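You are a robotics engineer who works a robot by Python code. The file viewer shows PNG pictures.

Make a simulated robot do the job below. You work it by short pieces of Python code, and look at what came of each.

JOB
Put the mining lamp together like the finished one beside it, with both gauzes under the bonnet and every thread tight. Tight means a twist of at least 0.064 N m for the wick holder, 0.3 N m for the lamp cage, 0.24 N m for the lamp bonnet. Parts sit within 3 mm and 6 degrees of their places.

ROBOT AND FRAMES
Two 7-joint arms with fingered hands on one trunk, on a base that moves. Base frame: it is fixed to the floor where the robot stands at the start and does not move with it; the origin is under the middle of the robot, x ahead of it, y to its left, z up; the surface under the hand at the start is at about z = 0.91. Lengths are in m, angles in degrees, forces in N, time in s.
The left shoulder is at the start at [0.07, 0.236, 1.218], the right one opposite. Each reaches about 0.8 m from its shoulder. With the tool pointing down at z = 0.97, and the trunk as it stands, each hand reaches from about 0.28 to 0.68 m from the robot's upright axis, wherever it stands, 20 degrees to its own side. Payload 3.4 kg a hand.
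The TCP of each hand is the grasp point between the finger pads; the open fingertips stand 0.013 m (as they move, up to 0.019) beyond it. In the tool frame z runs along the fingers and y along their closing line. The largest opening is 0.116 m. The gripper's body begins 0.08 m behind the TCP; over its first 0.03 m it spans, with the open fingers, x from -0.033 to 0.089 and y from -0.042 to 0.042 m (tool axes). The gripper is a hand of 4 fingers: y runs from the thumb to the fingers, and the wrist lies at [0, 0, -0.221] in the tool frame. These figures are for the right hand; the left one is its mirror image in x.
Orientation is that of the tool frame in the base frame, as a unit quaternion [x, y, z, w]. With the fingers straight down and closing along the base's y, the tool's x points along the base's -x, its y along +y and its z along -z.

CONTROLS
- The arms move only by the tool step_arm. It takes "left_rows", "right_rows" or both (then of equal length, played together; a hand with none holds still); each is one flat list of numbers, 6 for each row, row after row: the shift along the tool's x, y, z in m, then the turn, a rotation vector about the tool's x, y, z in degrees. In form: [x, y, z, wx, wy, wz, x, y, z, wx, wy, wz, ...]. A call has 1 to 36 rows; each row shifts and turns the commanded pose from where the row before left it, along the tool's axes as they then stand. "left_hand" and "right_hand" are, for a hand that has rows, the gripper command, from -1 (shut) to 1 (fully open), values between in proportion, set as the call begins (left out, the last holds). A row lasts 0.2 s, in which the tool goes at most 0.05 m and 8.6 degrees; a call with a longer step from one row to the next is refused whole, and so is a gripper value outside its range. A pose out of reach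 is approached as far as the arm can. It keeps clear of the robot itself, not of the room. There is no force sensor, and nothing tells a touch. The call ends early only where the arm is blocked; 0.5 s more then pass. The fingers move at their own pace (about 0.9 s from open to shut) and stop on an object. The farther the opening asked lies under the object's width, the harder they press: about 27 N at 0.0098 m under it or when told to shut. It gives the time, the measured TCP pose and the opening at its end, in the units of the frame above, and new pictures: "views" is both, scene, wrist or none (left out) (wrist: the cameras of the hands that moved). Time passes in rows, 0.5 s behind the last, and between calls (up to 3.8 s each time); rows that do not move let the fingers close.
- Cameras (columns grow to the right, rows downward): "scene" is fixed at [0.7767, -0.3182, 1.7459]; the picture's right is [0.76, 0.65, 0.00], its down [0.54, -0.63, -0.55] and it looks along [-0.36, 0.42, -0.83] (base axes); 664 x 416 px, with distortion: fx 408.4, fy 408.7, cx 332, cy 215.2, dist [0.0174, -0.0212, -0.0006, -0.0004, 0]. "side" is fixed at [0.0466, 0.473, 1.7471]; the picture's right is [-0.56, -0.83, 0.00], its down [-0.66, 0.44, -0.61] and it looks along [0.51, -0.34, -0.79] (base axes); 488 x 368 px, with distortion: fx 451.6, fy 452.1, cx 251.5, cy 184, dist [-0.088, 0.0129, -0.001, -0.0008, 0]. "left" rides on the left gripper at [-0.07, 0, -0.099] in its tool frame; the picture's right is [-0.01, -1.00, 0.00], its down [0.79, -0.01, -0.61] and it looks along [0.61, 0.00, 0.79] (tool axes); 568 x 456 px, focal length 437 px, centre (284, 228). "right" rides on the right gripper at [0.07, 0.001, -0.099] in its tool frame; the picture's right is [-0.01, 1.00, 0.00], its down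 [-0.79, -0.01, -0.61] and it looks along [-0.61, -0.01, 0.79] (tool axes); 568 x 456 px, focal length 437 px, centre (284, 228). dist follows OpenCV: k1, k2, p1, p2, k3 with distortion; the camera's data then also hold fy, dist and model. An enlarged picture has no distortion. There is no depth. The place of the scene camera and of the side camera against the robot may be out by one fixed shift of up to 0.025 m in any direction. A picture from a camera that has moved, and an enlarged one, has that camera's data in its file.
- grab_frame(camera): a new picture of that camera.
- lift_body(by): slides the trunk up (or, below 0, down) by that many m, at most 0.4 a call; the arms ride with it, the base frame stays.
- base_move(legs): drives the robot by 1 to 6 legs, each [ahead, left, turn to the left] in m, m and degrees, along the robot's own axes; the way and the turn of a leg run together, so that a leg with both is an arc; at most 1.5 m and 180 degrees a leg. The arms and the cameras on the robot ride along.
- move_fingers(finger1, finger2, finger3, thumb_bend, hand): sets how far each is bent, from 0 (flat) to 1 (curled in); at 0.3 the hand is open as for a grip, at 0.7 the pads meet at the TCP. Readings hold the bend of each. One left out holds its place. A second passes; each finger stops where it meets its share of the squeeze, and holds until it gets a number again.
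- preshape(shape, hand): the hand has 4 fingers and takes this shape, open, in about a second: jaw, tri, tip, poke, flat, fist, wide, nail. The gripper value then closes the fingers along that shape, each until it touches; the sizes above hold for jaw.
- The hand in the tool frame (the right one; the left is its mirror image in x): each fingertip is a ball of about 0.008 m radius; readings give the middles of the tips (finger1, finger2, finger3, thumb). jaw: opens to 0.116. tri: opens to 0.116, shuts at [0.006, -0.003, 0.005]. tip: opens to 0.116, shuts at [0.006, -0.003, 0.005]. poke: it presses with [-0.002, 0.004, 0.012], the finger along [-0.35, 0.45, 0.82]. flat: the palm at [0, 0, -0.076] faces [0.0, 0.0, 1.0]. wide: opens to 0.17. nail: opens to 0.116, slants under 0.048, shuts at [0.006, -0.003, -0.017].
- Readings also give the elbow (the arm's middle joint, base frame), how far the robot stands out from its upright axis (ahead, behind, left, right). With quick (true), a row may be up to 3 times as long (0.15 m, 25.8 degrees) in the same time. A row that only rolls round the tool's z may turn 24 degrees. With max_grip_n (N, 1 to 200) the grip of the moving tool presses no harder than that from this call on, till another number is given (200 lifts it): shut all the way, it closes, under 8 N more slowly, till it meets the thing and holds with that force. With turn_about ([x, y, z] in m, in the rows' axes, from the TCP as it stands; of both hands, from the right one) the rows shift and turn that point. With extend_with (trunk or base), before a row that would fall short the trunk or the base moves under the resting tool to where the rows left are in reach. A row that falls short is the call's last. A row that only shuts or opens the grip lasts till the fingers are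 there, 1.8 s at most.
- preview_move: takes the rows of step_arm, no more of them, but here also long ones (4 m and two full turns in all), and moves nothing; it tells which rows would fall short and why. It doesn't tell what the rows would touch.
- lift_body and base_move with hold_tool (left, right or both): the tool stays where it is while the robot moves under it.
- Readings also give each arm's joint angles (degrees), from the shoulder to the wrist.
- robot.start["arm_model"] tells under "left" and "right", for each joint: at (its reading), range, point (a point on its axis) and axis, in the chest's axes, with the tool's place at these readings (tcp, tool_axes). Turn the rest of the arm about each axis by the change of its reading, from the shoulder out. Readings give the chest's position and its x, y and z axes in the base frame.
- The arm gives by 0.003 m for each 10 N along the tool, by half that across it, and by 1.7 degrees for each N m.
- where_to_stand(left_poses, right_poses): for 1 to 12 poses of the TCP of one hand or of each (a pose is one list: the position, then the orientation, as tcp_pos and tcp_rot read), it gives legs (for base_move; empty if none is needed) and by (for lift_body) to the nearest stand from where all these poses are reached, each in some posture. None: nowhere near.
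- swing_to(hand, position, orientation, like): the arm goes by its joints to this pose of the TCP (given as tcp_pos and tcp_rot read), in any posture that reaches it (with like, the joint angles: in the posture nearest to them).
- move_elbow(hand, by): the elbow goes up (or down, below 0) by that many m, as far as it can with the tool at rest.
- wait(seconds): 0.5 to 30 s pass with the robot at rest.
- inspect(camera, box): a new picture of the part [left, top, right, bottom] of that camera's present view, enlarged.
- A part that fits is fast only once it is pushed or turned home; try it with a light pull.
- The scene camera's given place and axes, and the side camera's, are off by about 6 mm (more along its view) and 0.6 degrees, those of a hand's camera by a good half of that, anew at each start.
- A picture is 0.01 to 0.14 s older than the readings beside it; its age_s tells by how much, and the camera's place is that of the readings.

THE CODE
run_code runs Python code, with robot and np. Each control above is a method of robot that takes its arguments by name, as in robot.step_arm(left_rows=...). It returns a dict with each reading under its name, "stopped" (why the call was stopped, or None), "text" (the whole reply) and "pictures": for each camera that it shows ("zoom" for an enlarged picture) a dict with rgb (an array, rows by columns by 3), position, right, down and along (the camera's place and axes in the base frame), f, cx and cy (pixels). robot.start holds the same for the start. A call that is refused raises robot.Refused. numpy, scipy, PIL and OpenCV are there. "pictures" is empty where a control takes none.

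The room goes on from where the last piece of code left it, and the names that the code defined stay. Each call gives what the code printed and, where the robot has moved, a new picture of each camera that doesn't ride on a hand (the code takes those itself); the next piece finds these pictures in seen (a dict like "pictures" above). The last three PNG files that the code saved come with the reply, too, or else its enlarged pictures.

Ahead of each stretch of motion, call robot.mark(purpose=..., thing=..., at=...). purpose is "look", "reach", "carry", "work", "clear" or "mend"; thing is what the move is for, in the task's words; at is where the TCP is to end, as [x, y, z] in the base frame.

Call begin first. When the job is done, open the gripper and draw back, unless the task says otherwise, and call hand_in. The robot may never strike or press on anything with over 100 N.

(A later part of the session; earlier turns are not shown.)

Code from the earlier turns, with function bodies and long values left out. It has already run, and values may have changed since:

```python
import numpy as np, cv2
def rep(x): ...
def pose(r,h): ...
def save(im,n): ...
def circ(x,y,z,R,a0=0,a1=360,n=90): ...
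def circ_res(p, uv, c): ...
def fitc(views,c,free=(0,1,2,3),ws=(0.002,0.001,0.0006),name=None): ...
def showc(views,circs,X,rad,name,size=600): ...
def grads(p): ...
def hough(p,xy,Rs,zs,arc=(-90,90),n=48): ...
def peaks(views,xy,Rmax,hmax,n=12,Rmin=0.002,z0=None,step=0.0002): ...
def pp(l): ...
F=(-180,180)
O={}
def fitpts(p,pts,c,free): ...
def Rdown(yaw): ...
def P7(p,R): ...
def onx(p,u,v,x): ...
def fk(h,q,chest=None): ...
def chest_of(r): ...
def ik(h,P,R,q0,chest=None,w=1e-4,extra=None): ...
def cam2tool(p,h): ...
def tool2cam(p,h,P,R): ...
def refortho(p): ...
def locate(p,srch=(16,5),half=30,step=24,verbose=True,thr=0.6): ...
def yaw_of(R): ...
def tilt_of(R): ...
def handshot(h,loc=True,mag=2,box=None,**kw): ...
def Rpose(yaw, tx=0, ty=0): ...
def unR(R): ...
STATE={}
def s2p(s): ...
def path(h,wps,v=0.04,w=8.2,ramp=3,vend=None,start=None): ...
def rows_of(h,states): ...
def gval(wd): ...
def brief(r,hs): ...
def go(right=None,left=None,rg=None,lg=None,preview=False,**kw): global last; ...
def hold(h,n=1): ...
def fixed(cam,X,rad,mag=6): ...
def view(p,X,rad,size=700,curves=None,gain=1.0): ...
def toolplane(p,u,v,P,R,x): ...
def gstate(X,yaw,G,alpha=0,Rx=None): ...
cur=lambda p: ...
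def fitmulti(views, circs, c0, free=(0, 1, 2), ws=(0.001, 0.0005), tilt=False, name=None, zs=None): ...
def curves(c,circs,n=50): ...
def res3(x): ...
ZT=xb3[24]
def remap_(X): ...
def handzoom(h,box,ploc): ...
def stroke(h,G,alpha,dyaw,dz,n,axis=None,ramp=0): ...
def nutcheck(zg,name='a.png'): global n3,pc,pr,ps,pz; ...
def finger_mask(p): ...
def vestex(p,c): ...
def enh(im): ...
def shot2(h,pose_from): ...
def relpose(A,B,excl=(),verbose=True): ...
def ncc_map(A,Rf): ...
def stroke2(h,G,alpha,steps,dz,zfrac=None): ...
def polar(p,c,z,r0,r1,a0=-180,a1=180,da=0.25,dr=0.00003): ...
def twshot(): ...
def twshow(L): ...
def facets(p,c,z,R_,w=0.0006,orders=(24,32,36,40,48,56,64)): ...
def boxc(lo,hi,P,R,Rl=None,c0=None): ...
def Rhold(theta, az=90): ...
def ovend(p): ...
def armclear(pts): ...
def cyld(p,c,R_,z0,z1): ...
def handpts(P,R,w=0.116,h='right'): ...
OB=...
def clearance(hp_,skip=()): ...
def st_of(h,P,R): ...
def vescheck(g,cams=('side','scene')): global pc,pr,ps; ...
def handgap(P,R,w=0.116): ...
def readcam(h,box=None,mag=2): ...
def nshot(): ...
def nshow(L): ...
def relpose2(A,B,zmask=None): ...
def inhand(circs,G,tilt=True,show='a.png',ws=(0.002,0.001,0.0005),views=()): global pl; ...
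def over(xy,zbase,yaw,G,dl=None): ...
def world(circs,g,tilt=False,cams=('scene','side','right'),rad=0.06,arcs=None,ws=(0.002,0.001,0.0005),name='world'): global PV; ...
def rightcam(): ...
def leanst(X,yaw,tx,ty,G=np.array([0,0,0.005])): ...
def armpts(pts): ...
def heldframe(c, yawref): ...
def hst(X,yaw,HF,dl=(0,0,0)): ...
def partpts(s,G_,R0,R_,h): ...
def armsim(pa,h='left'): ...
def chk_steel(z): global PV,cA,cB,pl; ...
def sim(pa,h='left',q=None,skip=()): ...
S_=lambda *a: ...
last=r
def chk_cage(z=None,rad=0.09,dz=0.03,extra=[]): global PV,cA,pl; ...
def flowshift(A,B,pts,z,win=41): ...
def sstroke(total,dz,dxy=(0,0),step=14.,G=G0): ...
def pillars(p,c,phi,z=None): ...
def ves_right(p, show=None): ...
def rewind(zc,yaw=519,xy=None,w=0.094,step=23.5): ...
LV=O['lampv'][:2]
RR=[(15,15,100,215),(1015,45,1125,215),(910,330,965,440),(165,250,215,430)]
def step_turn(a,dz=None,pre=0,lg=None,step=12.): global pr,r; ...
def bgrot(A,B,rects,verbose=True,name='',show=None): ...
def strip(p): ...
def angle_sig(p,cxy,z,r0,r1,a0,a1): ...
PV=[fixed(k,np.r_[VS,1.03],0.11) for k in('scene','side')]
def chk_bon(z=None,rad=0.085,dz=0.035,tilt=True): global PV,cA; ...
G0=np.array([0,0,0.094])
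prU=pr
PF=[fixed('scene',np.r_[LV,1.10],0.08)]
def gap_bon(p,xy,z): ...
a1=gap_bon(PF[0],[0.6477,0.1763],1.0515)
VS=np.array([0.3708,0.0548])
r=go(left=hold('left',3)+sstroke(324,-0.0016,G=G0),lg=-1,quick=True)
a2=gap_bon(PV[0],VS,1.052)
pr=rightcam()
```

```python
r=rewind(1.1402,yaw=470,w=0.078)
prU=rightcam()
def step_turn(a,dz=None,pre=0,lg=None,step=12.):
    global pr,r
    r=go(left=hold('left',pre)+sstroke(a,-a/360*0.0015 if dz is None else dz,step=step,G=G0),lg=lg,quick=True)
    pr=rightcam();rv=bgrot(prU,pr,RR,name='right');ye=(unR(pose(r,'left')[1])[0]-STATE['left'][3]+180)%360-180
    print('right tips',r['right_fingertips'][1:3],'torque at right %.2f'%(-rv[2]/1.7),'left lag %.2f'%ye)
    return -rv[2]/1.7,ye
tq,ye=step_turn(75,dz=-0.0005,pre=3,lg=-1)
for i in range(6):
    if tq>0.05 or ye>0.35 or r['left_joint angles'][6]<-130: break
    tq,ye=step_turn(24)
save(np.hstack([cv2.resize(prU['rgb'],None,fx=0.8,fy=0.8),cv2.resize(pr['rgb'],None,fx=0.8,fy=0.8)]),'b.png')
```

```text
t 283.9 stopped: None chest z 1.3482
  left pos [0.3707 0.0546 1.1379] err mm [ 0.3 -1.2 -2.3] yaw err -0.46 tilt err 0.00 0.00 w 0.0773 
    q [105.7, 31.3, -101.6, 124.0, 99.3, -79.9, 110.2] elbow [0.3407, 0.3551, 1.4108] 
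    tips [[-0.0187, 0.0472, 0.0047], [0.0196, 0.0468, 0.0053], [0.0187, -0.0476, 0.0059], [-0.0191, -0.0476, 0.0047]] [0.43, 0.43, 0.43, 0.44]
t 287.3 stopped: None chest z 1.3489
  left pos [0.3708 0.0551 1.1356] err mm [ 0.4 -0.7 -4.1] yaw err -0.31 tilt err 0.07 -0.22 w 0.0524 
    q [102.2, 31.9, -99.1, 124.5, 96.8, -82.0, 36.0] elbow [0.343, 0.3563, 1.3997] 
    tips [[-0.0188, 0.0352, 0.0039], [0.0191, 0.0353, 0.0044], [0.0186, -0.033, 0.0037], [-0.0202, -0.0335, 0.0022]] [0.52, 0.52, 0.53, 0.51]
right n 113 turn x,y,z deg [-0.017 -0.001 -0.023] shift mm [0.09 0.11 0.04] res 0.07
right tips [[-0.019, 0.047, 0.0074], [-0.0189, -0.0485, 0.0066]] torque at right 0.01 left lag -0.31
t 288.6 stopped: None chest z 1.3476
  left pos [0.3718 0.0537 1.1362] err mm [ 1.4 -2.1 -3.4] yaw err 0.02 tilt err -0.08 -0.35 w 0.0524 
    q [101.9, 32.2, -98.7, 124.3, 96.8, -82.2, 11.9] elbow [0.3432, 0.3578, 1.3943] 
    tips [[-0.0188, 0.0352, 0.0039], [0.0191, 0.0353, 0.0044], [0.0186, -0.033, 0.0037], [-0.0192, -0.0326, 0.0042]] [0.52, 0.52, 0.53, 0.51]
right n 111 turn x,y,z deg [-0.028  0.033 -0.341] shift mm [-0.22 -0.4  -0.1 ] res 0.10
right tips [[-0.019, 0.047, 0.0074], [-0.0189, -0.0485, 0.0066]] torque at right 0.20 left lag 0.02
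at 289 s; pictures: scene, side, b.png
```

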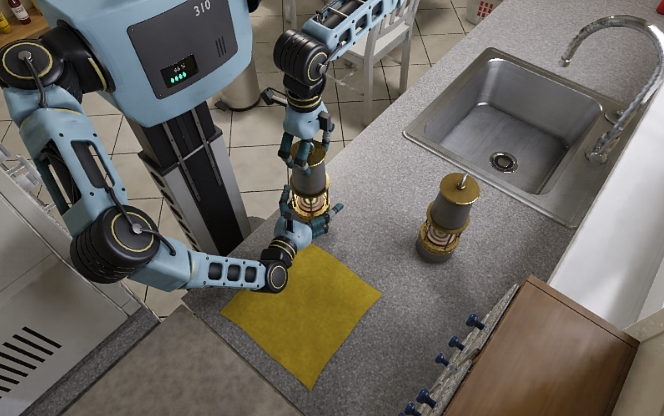

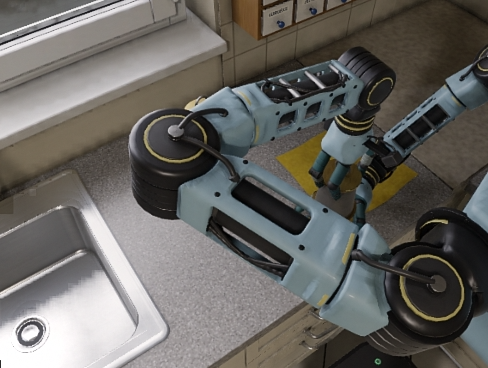

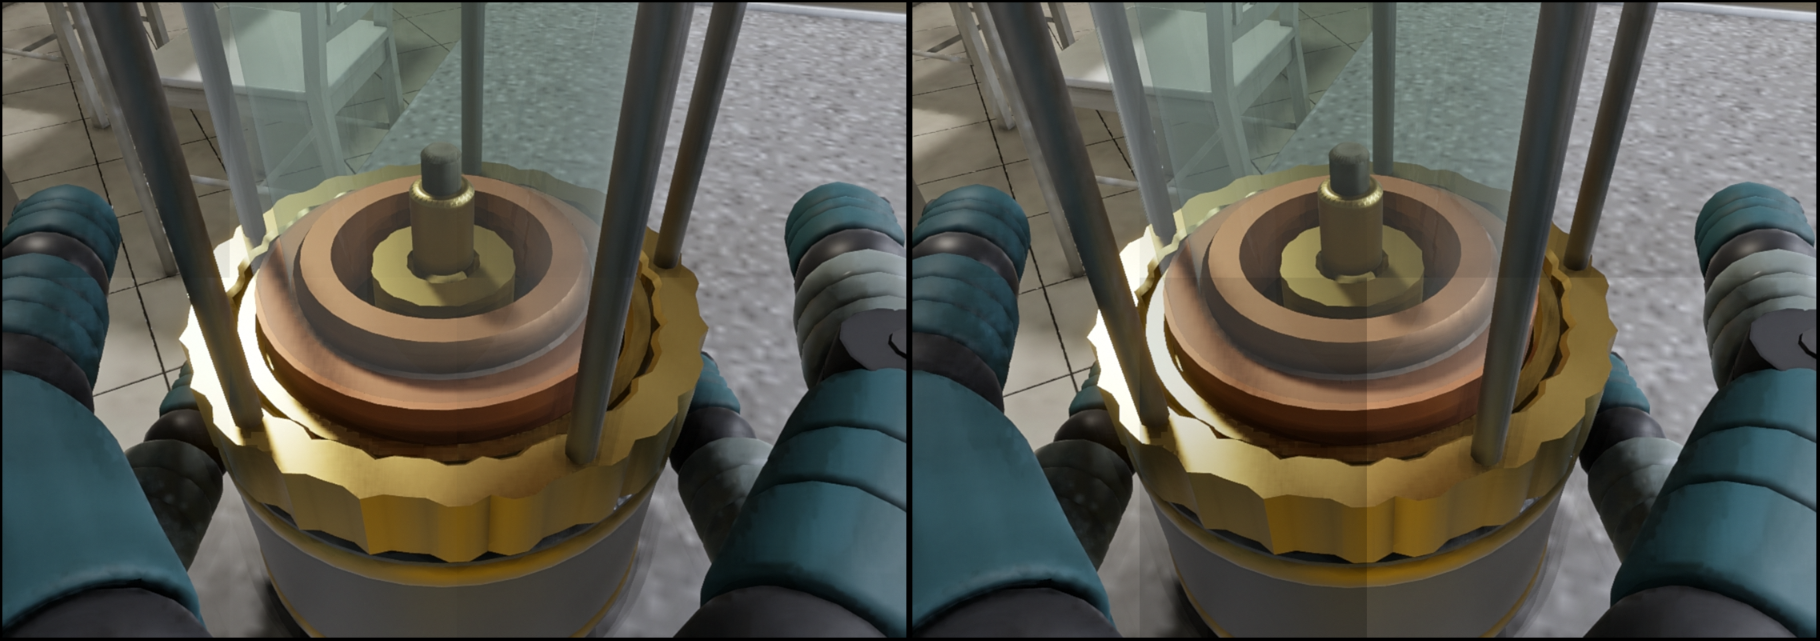

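```python
prB=pr
r=go(left=stroke('left',G0,0,-6,-0.0035,3))
pr=rightcam();rv=bgrot(prU,pr,RR,name='right');print('torque at right %.2f'%(-rv[2]/1.7),r['right_fingertips'][1:3]);ves_right(pr)
def strips(ps):
    out=[]
    for p in ps:
        cv_=ves_right(p)
        out.append(np.vstack([cv2.resize(np.uint8(angle_sig(p,cv_[:2],0.9818,0.009,0.0135,-160,20)),(1800,110)),cv2.resize(np.uint8(angle_sig(p,cv_[:2],0.9758,0.034,0.046,-160,20)),(1800,110))]))
    save(np.vstack(out),'a.png')
strips([prU,prB,pr])
```

```text
t 289.9 stopped: None chest z 1.3483
  left pos [0.3711 0.0538 1.1343] err mm [ 0.7 -2.  -1.8] yaw err 0.27 tilt err -0.11 -0.12 w 0.0519 
    q [101.3, 31.9, -98.5, 123.9, 96.6, -82.6, 6.1] elbow [0.3441, 0.3552, 1.3917] 
    tips [[-0.0197, 0.0343, 0.0048], [0.0184, 0.0345, 0.0043], [0.0186, -0.033, 0.0037], [-0.0192, -0.0326, 0.0042]] [0.52, 0.52, 0.53, 0.51]
right n 111 turn x,y,z deg [-0.031  0.008 -0.344] shift mm [-0.42 -0.44 -0.01] res 0.10
torque at right 0.20 [[-0.019, 0.047, 0.0074], [-0.0189, -0.0485, 0.0066]]
ves [0.3709 0.0544 0.97  ] tilt [0. 0.] med 0.00011 inl 0.97 66
ves [0.371  0.0546 0.97  ] tilt [0. 0.] med 0.00008 inl 0.97 66
ves [0.3708 0.0544 0.97  ] tilt [0. 0.] med 0.00010 inl 0.95 66
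ves [0.3709 0.0544 0.97  ] tilt [0. 0.] med 0.00011 inl 0.97 66
at 290 s; pictures: scene, side, a.png
```

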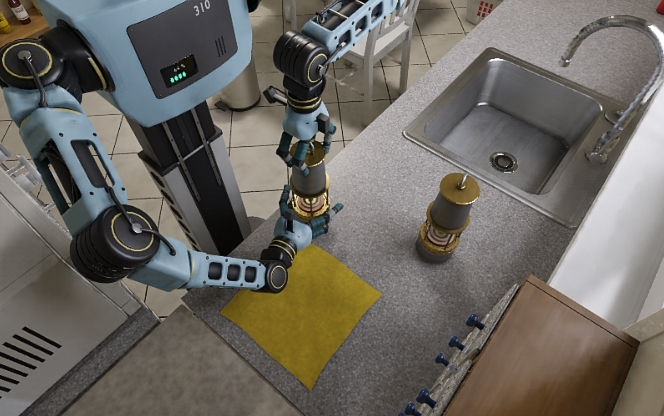

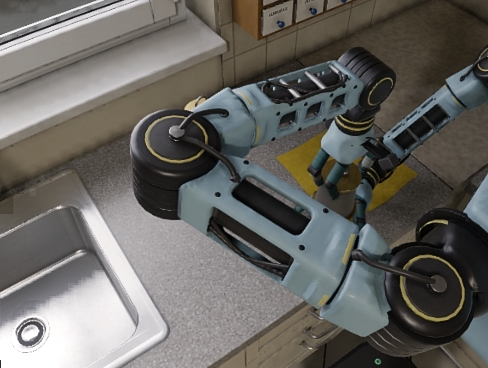

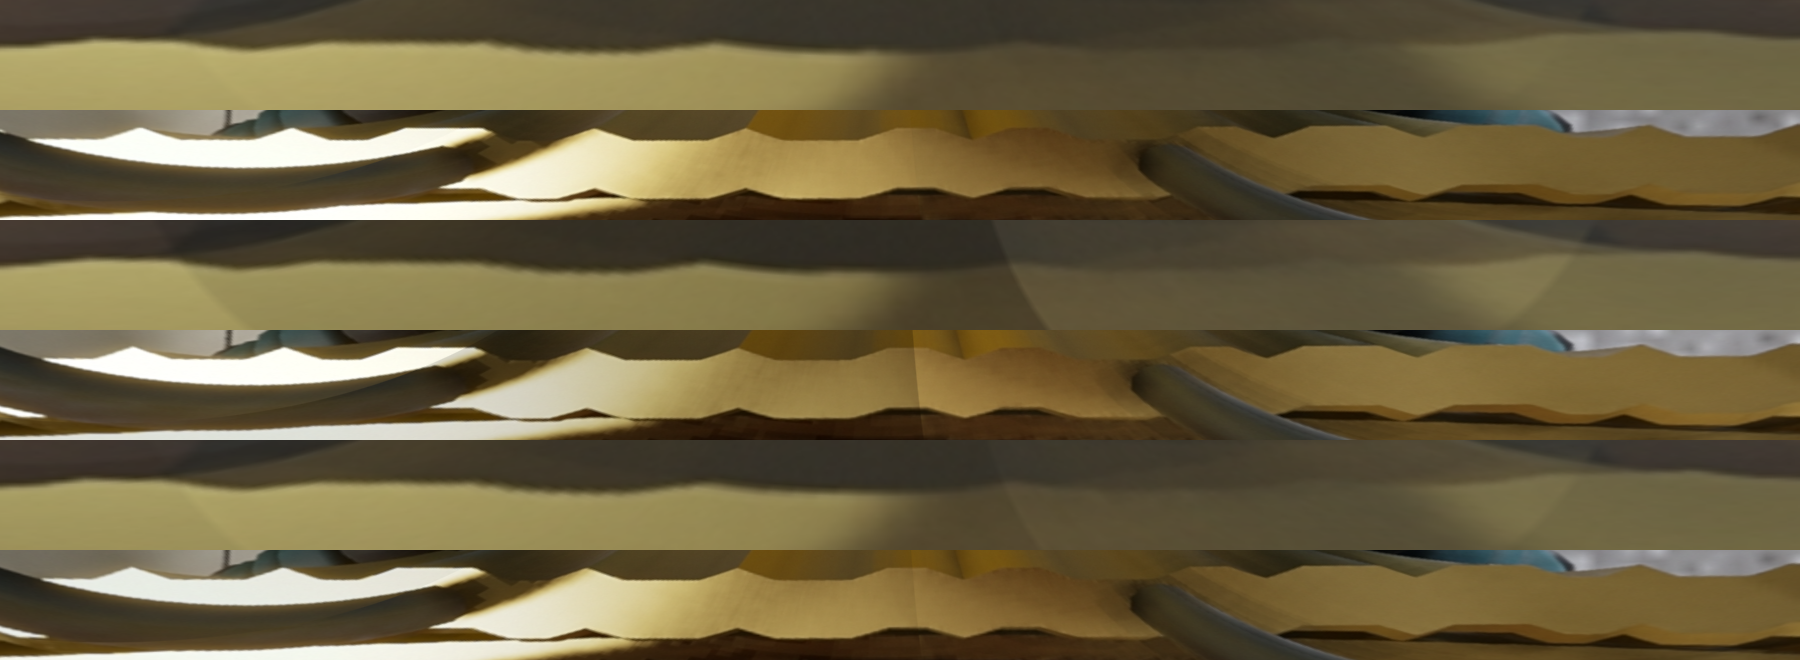

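```python
prC=pr;plA=readcam('left')
r=go(left=stroke('left',G0,0,-7,0,3))
pr=rightcam();rv=bgrot(prU,pr,RR,name='right');print('torque at right %.2f'%(-rv[2]/1.7),r['right_fingertips'][1:3])
strips([prC,pr]);plB=readcam('left')
save(np.hstack([cv2.resize(plA['rgb'],None,fx=0.8,fy=0.8),cv2.resize(plB['rgb'],None,fx=0.8,fy=0.8)]),'b.png')
```

```text
t 291.1 stopped: None chest z 1.3483
  left pos [0.3706 0.054  1.1339] err mm [ 0.2 -1.8 -2.2] yaw err 0.62 tilt err -0.35 -0.11 w 0.0514 
    q [100.8, 32.0, -98.2, 123.8, 96.4, -82.9, -0.7] elbow [0.3437, 0.3538, 1.3889] 
    tips [[-0.0197, 0.0343, 0.0048], [0.0184, 0.0345, 0.0043], [0.0185, -0.032, 0.0046], [-0.0192, -0.0326, 0.0042]] [0.52, 0.52, 0.53, 0.51]
right n 110 turn x,y,z deg [ 0.035  0.043 -0.543] shift mm [-1.1   0.15 -0.27] res 0.12
torque at right 0.32 [[-0.019, 0.047, 0.0074], [-0.0189, -0.0485, 0.0066]]
ves [0.3709 0.0544 0.97  ] tilt [0. 0.] med 0.00011 inl 0.97 66
ves [0.3709 0.0538 0.97  ] tilt [0. 0.] med 0.00009 inl 0.95 65
at 291 s; pictures: scene, side, a.png, b.png
```

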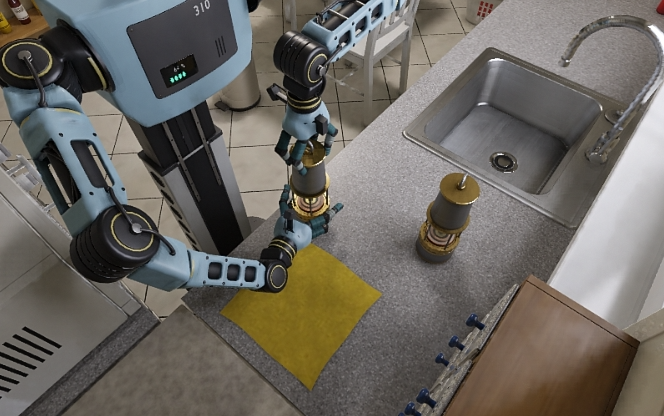

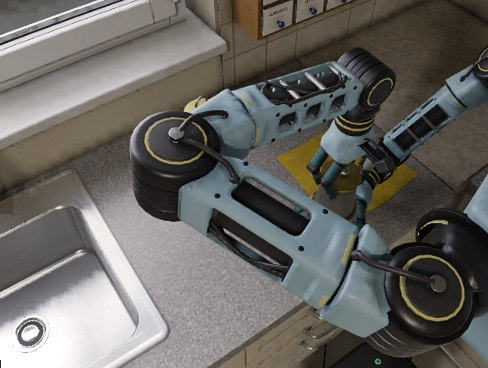

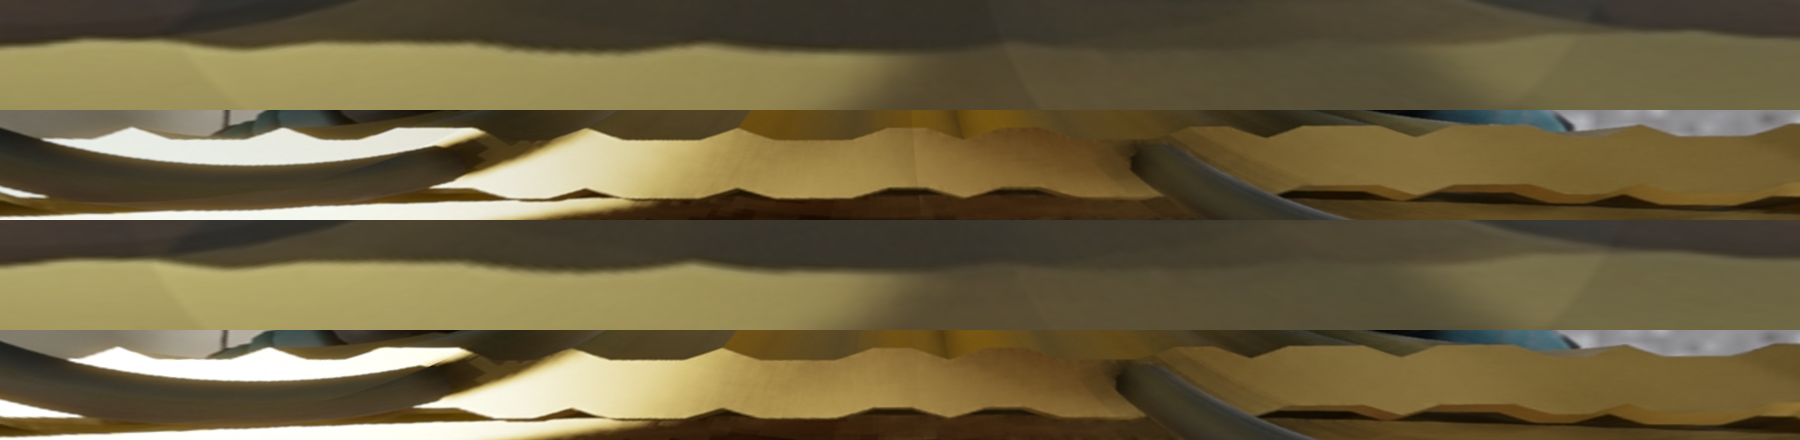

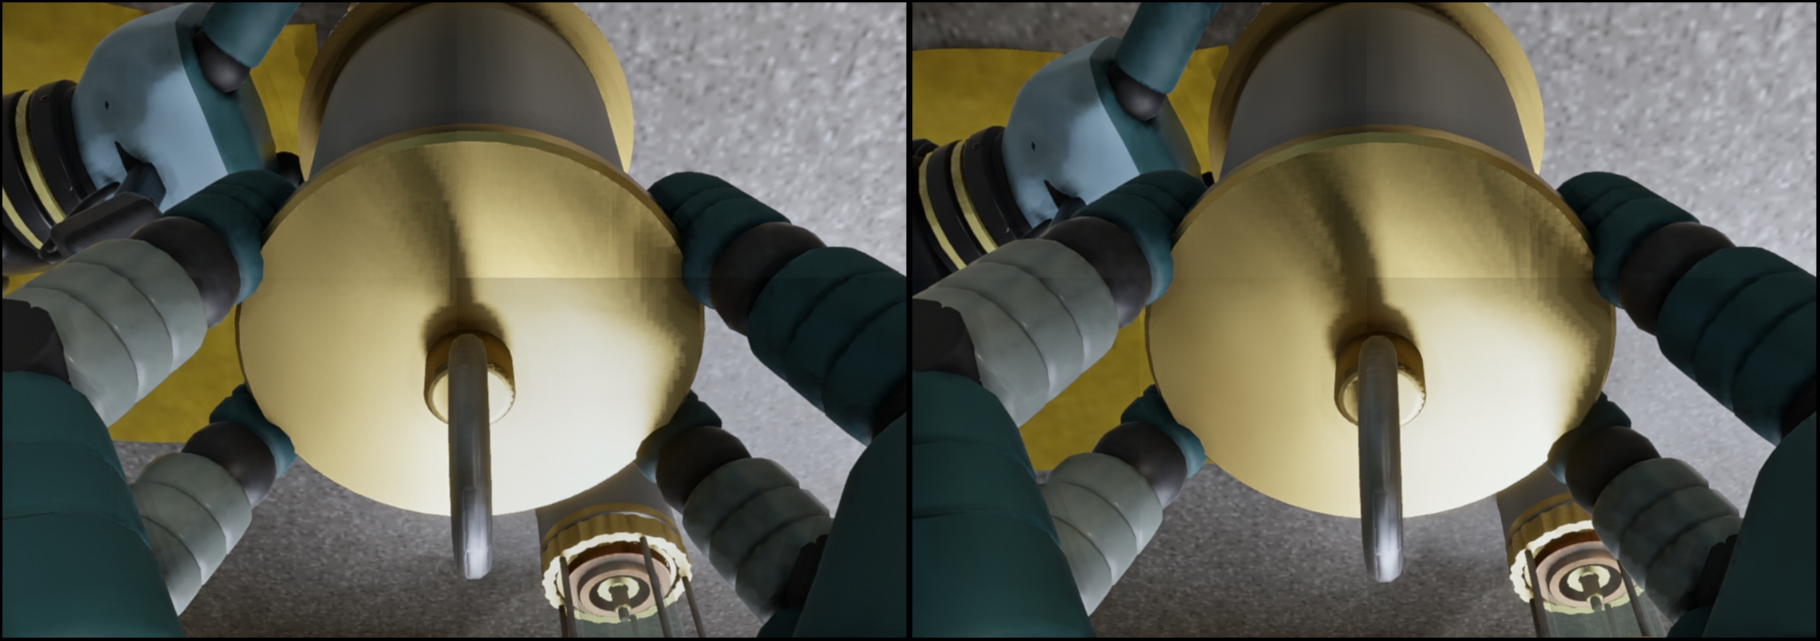

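```python
plM=shot2('left',readcam('left'))
robot.mark(purpose='clear',thing='lamp bonnet',at=[0.36,0.20,1.23])
y_before=unR(pose(r,'left')[1])[0]
r=go(left=hold('left',2),lg=gval(0.10))
plN=shot2('left',plM)
LRc=[(810,15,1125,195),(1040,195,1125,270),(330,660,540,890),(620,660,760,890),(250,640,330,890)]
rv=bgrot(plM,plN,LRc,name='left spring-back',show='a.png');print('torque %.2f'%(-rv[2]/1.7),'reading',y_before-unR(pose(r,'left')[1])[0])
OB.pop('bonnet',None);OB.pop('bonring',None)
VS=np.array([0.3708,0.0542])
OB['stack']=(VS,0.045,ZT,1.052);OB['g1']=(VS,0.038,ZT,1.144);OB['ring']=(VS,0.017,ZT,1.182)
s0=STATE['left'].copy();R0=STATE['right'].copy()
pL=path('left',[S_(s0[0],s0[1],1.185,s0[3]),S_(0.372,0.075,1.225,s0[3]+3),S_(0.38,0.21,1.235,s0[3]+12)],v=0.03,w=6)
back=np.array([0.309,-0.951,0.139])
a=R0.copy();a[:3]+=back*0.07;b=R0.copy();b[:3]+=back*0.125+[0.01,0,0.045]
pR=path('right',[a,b],v=0.022,w=6)
print(len(pL),len(pR))
print([float(clearance(handpts(*s2p(s),0.10,'left'))[0]) for s in pL])
print([clearance(handpts(*s2p(s),0.116,'right')) for s in pR[::2]])
q=np.array(last['right_joint angles'])
for s in pR[::2]+[pR[-1]]:
    q,e1,e2,pts=ik('right',*s2p(s),q,chest_of(last),w=1e-3);print(np.round(q).astype(int),round(e1,4),'elbow',np.round(pts[3],3),'oven',round(armclear(pts),3))
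go(left=pL,right=pR,preview=True)
```

```text
t 292.5 stopped: None chest z 1.3483
  left pos [0.3712 0.0558 1.1336] err mm [ 0.8  0.  -2.5] yaw err -0.29 tilt err -0.11 0.00 w 0.0994 
    q [100.8, 32.1, -98.1, 123.9, 96.4, -82.9, -1.4] elbow [0.3437, 0.3538, 1.3889] 
    tips [[-0.0181, 0.0574, 0.0049], [0.0186, 0.0582, 0.0046], [0.0188, -0.0579, 0.0053], [-0.0188, -0.0581, 0.004]] [0.35, 0.35, 0.35, 0.36]
left spring-back n 373 turn x,y,z deg [ 0.017 -0.014 -0.747] shift mm [-0.52  1.37  0.15] res 0.10
torque 0.44 reading 0.9164929670720074
10 9
[0.012, 0.017, 0.033, 0.036, 0.034, 0.036, 0.043, 0.06, 0.075, 0.083]
[(np.float64(0.009), 'stack', np.float64(0.009)), (np.float64(0.019), 'stack', np.float64(0.013)), (np.float64(0.044), 'stack', np.float64(0.025)), (np.float64(0.067), 'stack', np.float64(0.054)), (np.float64(0.076), 'stack', np.float64(0.071))]
[  69   21 -131   74 -156  -55  -59] 0.0 elbow [ 0.339 -0.317  1.235] oven 0.084
[  70   25 -132   74 -157  -59  -58] 0.0 elbow [ 0.337 -0.335  1.243] oven 0.08
[  73   29 -134   74 -159  -64  -57] 0.0 elbow [ 0.334 -0.354  1.257] oven 0.082
[  79   34 -136   76 -160  -67  -54] 0.0 elbow [ 0.332 -0.373  1.281] oven 0.095
[  82   36 -136   78 -161  -68  -53] 0.0 elbow [ 0.33  -0.381  1.294] oven 0.104
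[  82   36 -136   78 -161  -68  -53] 0.0 elbow [ 0.33  -0.381  1.294] oven 0.104
10 rows: every row is in reach
left fingertips at the last pose, as now bent (base frame): [[0.372, 0.149, 1.229], [0.41, 0.155, 1.23], [0.39, 0.27, 1.229], [0.353, 0.263, 1.23]]
right fingertips at the last pose, as now bent (base frame): [[0.482, -0.035, 1.045], [0.464, -0.043, 1.007], [0.374, -0.073, 1.007], [0.355, -0.075, 1.045]]
at 293 s; pictures: scene, side, a.png
```

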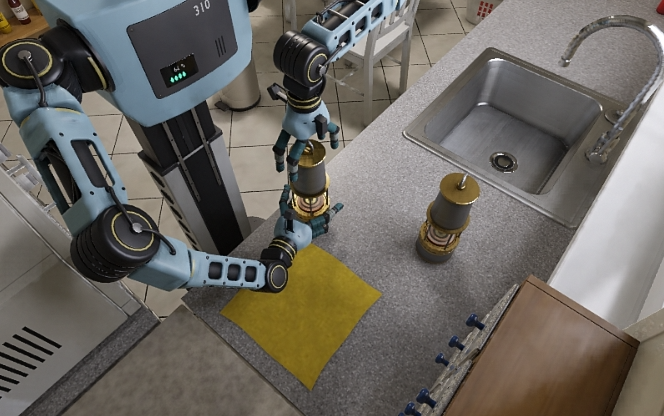

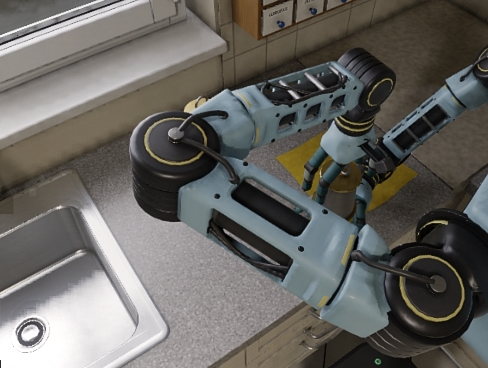

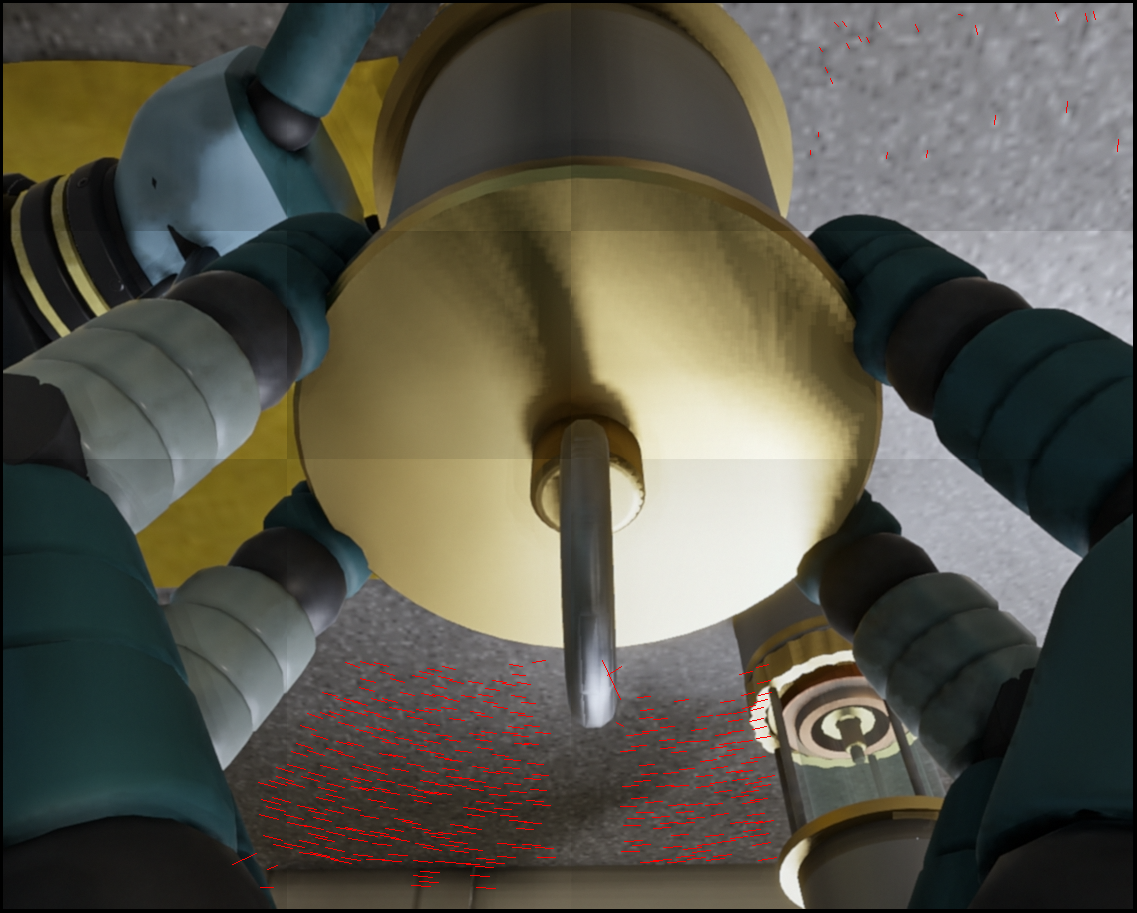

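```python
robot.mark(purpose='clear',thing='mining lamp',at=[float(x) for x in pR[-1][:3]])
r=robot.move_fingers(finger2=0.3,finger3=0.3,hand='right');last=r
print(r['right_fingertips'],r['right_bend'])
assert min(abs(t[1]) for t in r['right_fingertips'])>0.06
r=go(left=pL,right=pR,lg=1)
PV=[fixed(k,np.r_[VS,1.04],0.15) for k in('scene','side')]
PF=[fixed(k,np.r_[LV,1.04],0.15) for k in('scene','side')]
save(np.hstack([view(PV[0],np.r_[VS,1.045],0.125,900,None,gain=1.3)[1],view(PF[0],np.r_[LV,1.045],0.125,900,None,gain=1.3)[1]]),'a.png')
prF=readcam('right');save(prF['rgb'],'b.png')
ct=fitc([(p,F) for p in PV],(VS[0],VS[1],1.1432,0.036),free=(0,1,2),ws=(0.0015,0.0008,0.0005),name='my cap')
a1=gap_bon(PF[0],[0.6477,0.1763],1.0515);a2=gap_bon(PV[0],ct[:2],1.0515)
ctf=fitc([(PF[0],F)],(0.6478,0.1766,1.1431,0.036),free=(0,1),ws=(0.001,0.0005),name='finished cap')
```

```text
[[0.0198, 0.0663, 0.004], [-0.0189, 0.0646, 0.0056], [-0.019, -0.0689, 0.0052], [0.0191, -0.0652, 0.0054]] [0.29, 0.31, 0.27, 0.29]
t 296.4 stopped: None chest z 1.3486
  right pos [ 0.42   -0.0602  1.0272] err mm [-0.5  1.9  0.2] yaw err -0.01 tilt err -0.04 -0.20 w 0.1182 
    q [81.8, 36.3, -136.1, 78.9, -161.1, -67.7, -52.5] elbow [0.3273, -0.3825, 1.2965] 
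    tips [[0.0198, 0.0663, 0.004], [-0.0193, 0.0658, 0.0052], [-0.0188, -0.0664, 0.005], [0.0191, -0.0652, 0.0054]] [0.29, 0.3, 0.3, 0.29]
  left pos [0.3797 0.2094 1.2338] err mm [-0.3 -0.6 -1.2] yaw err -0.71 tilt err 0.13 -0.22 w 0.1151 
    q [110.2, 65.2, -88.8, 130.3, 109.0, -98.9, -14.1] elbow [0.2345, 0.4718, 1.3979] 
    tips [[-0.0184, 0.066, 0.0058], [0.0186, 0.0661, 0.004], [0.0193, -0.0667, 0.0046], [-0.0188, -0.0656, 0.0038]] [0.3, 0.3, 0.3, 0.3]
my cap [0.3709 0.0539 1.1432 0.036 ] h=0.2333 med 0.00008 [56, 67]
plate [0.6477 0.1763] bonnet bottom z 1.0513
plate [0.3709 0.0538] bonnet bottom z 1.0514
finished cap [0.6476 0.1764 1.1431 0.036 ] h=0.2333 med 0.00007 [64]
at 296 s; pictures: scene, side, a.png, b.png
```

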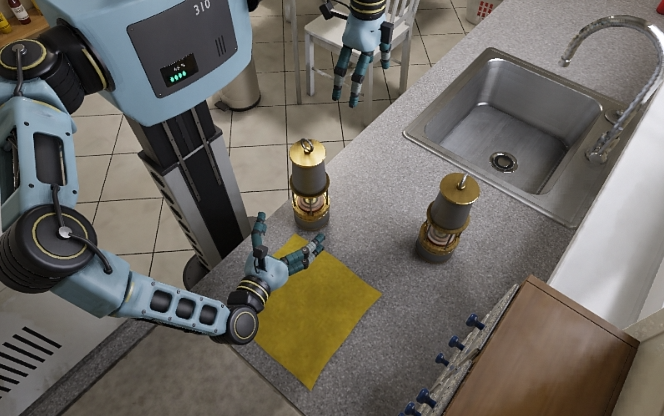

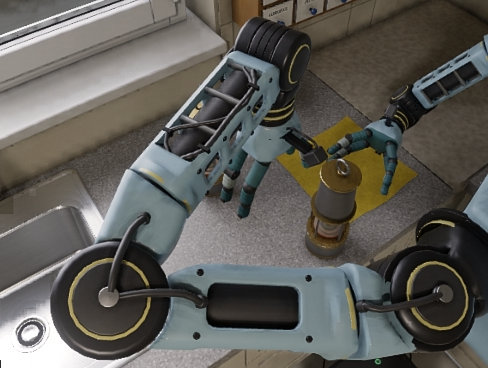

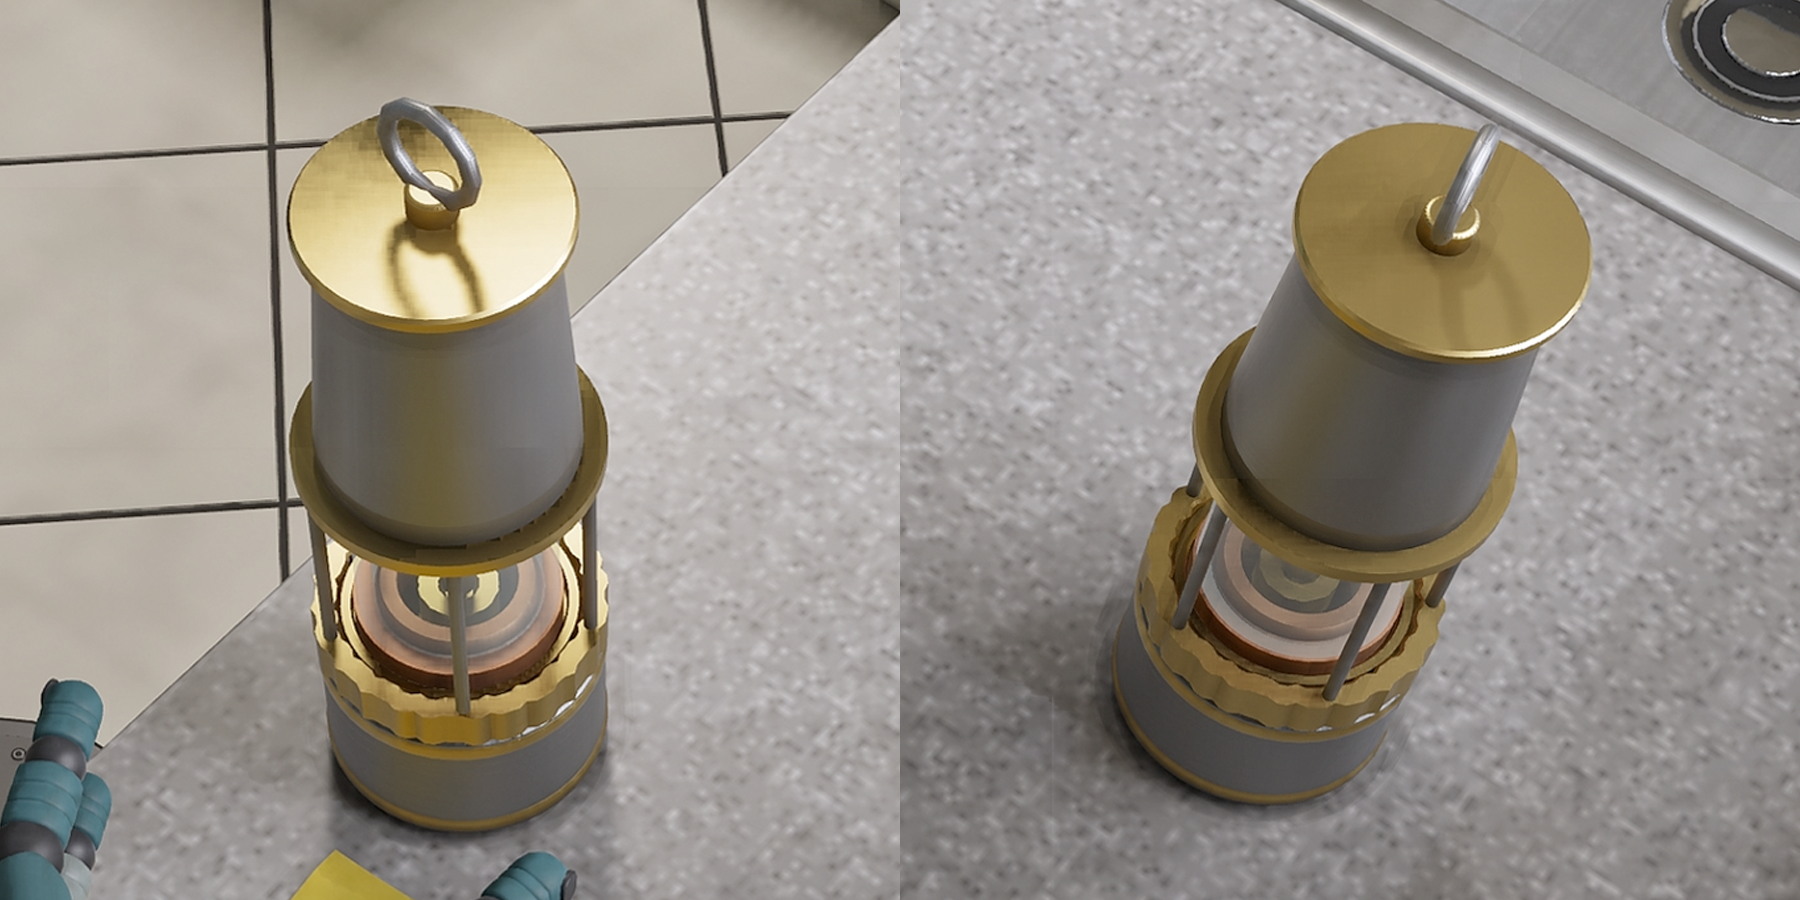

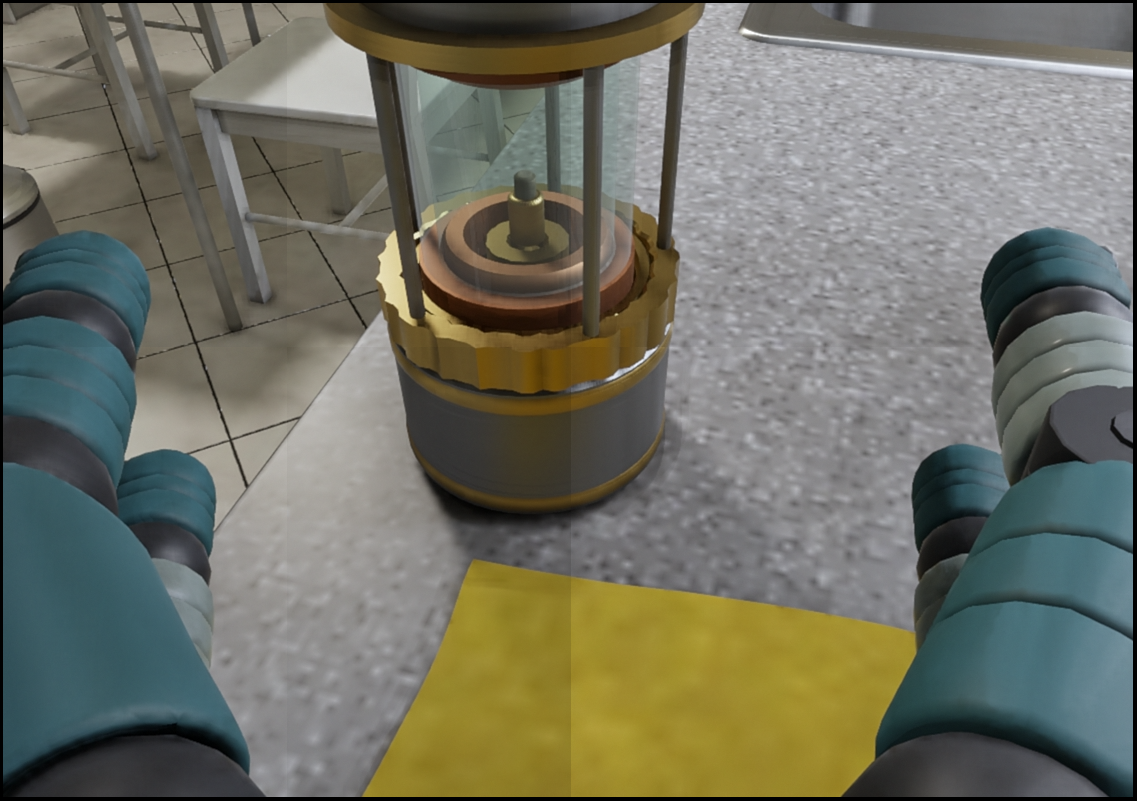

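```python
a=robot.start['pictures']['scene']['rgb'];b=robot.grab_frame(camera='scene')['pictures']['scene']['rgb']
save(np.hstack([cv2.resize(a,None,fx=1.45,fy=1.45,interpolation=cv2.INTER_CUBIC),cv2.resize(b,None,fx=1.45,fy=1.45,interpolation=cv2.INTER_CUBIC)]),'a.png')
print('lamp moved from its start place by',np.linalg.norm(ct[:2]-O['ves_rim'][:2]))
```

```text
lamp moved from its start place by 0.01138665369355412
at 296 s; pictures: a.png
```

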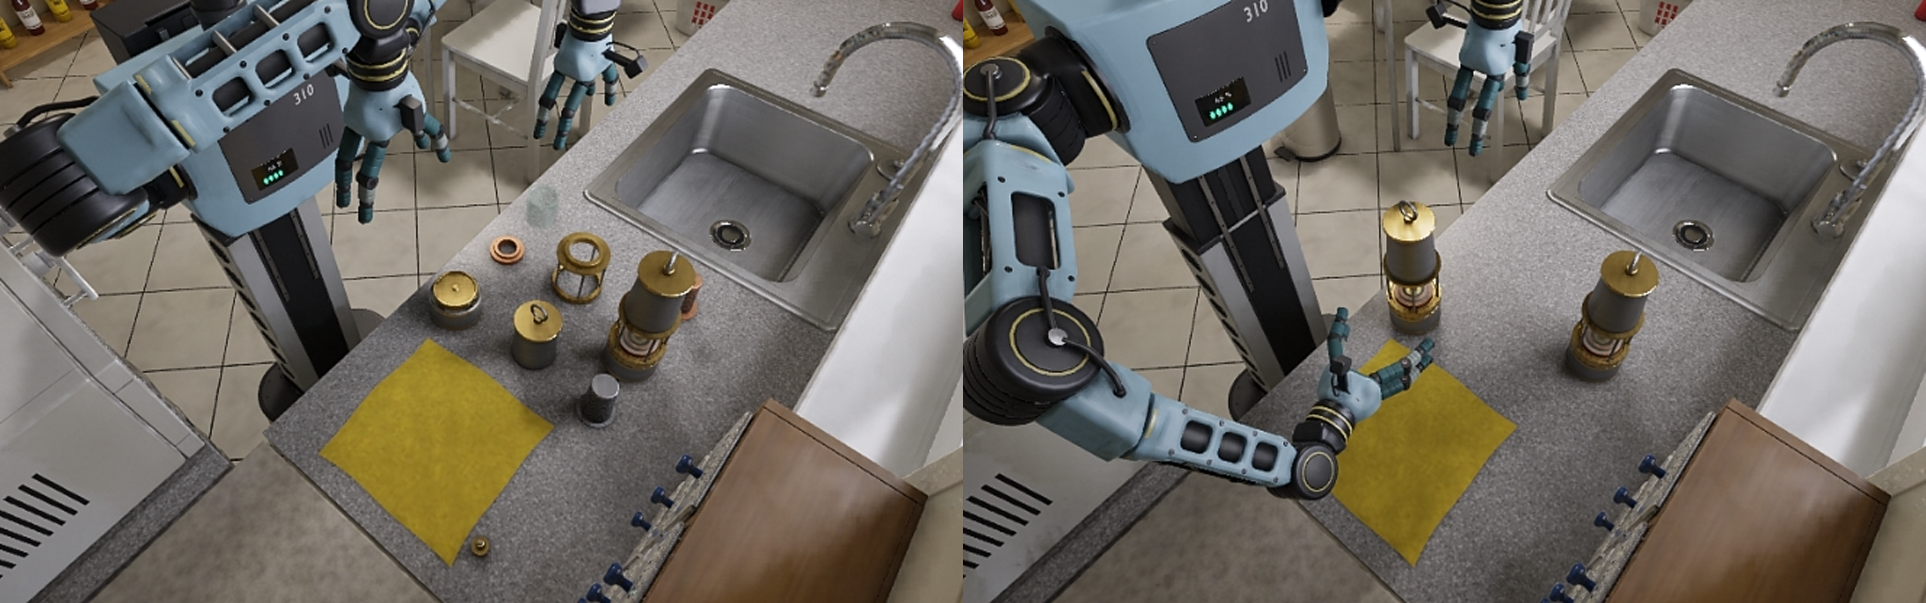

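Request:
hand_in()

```text
Handed in.
```

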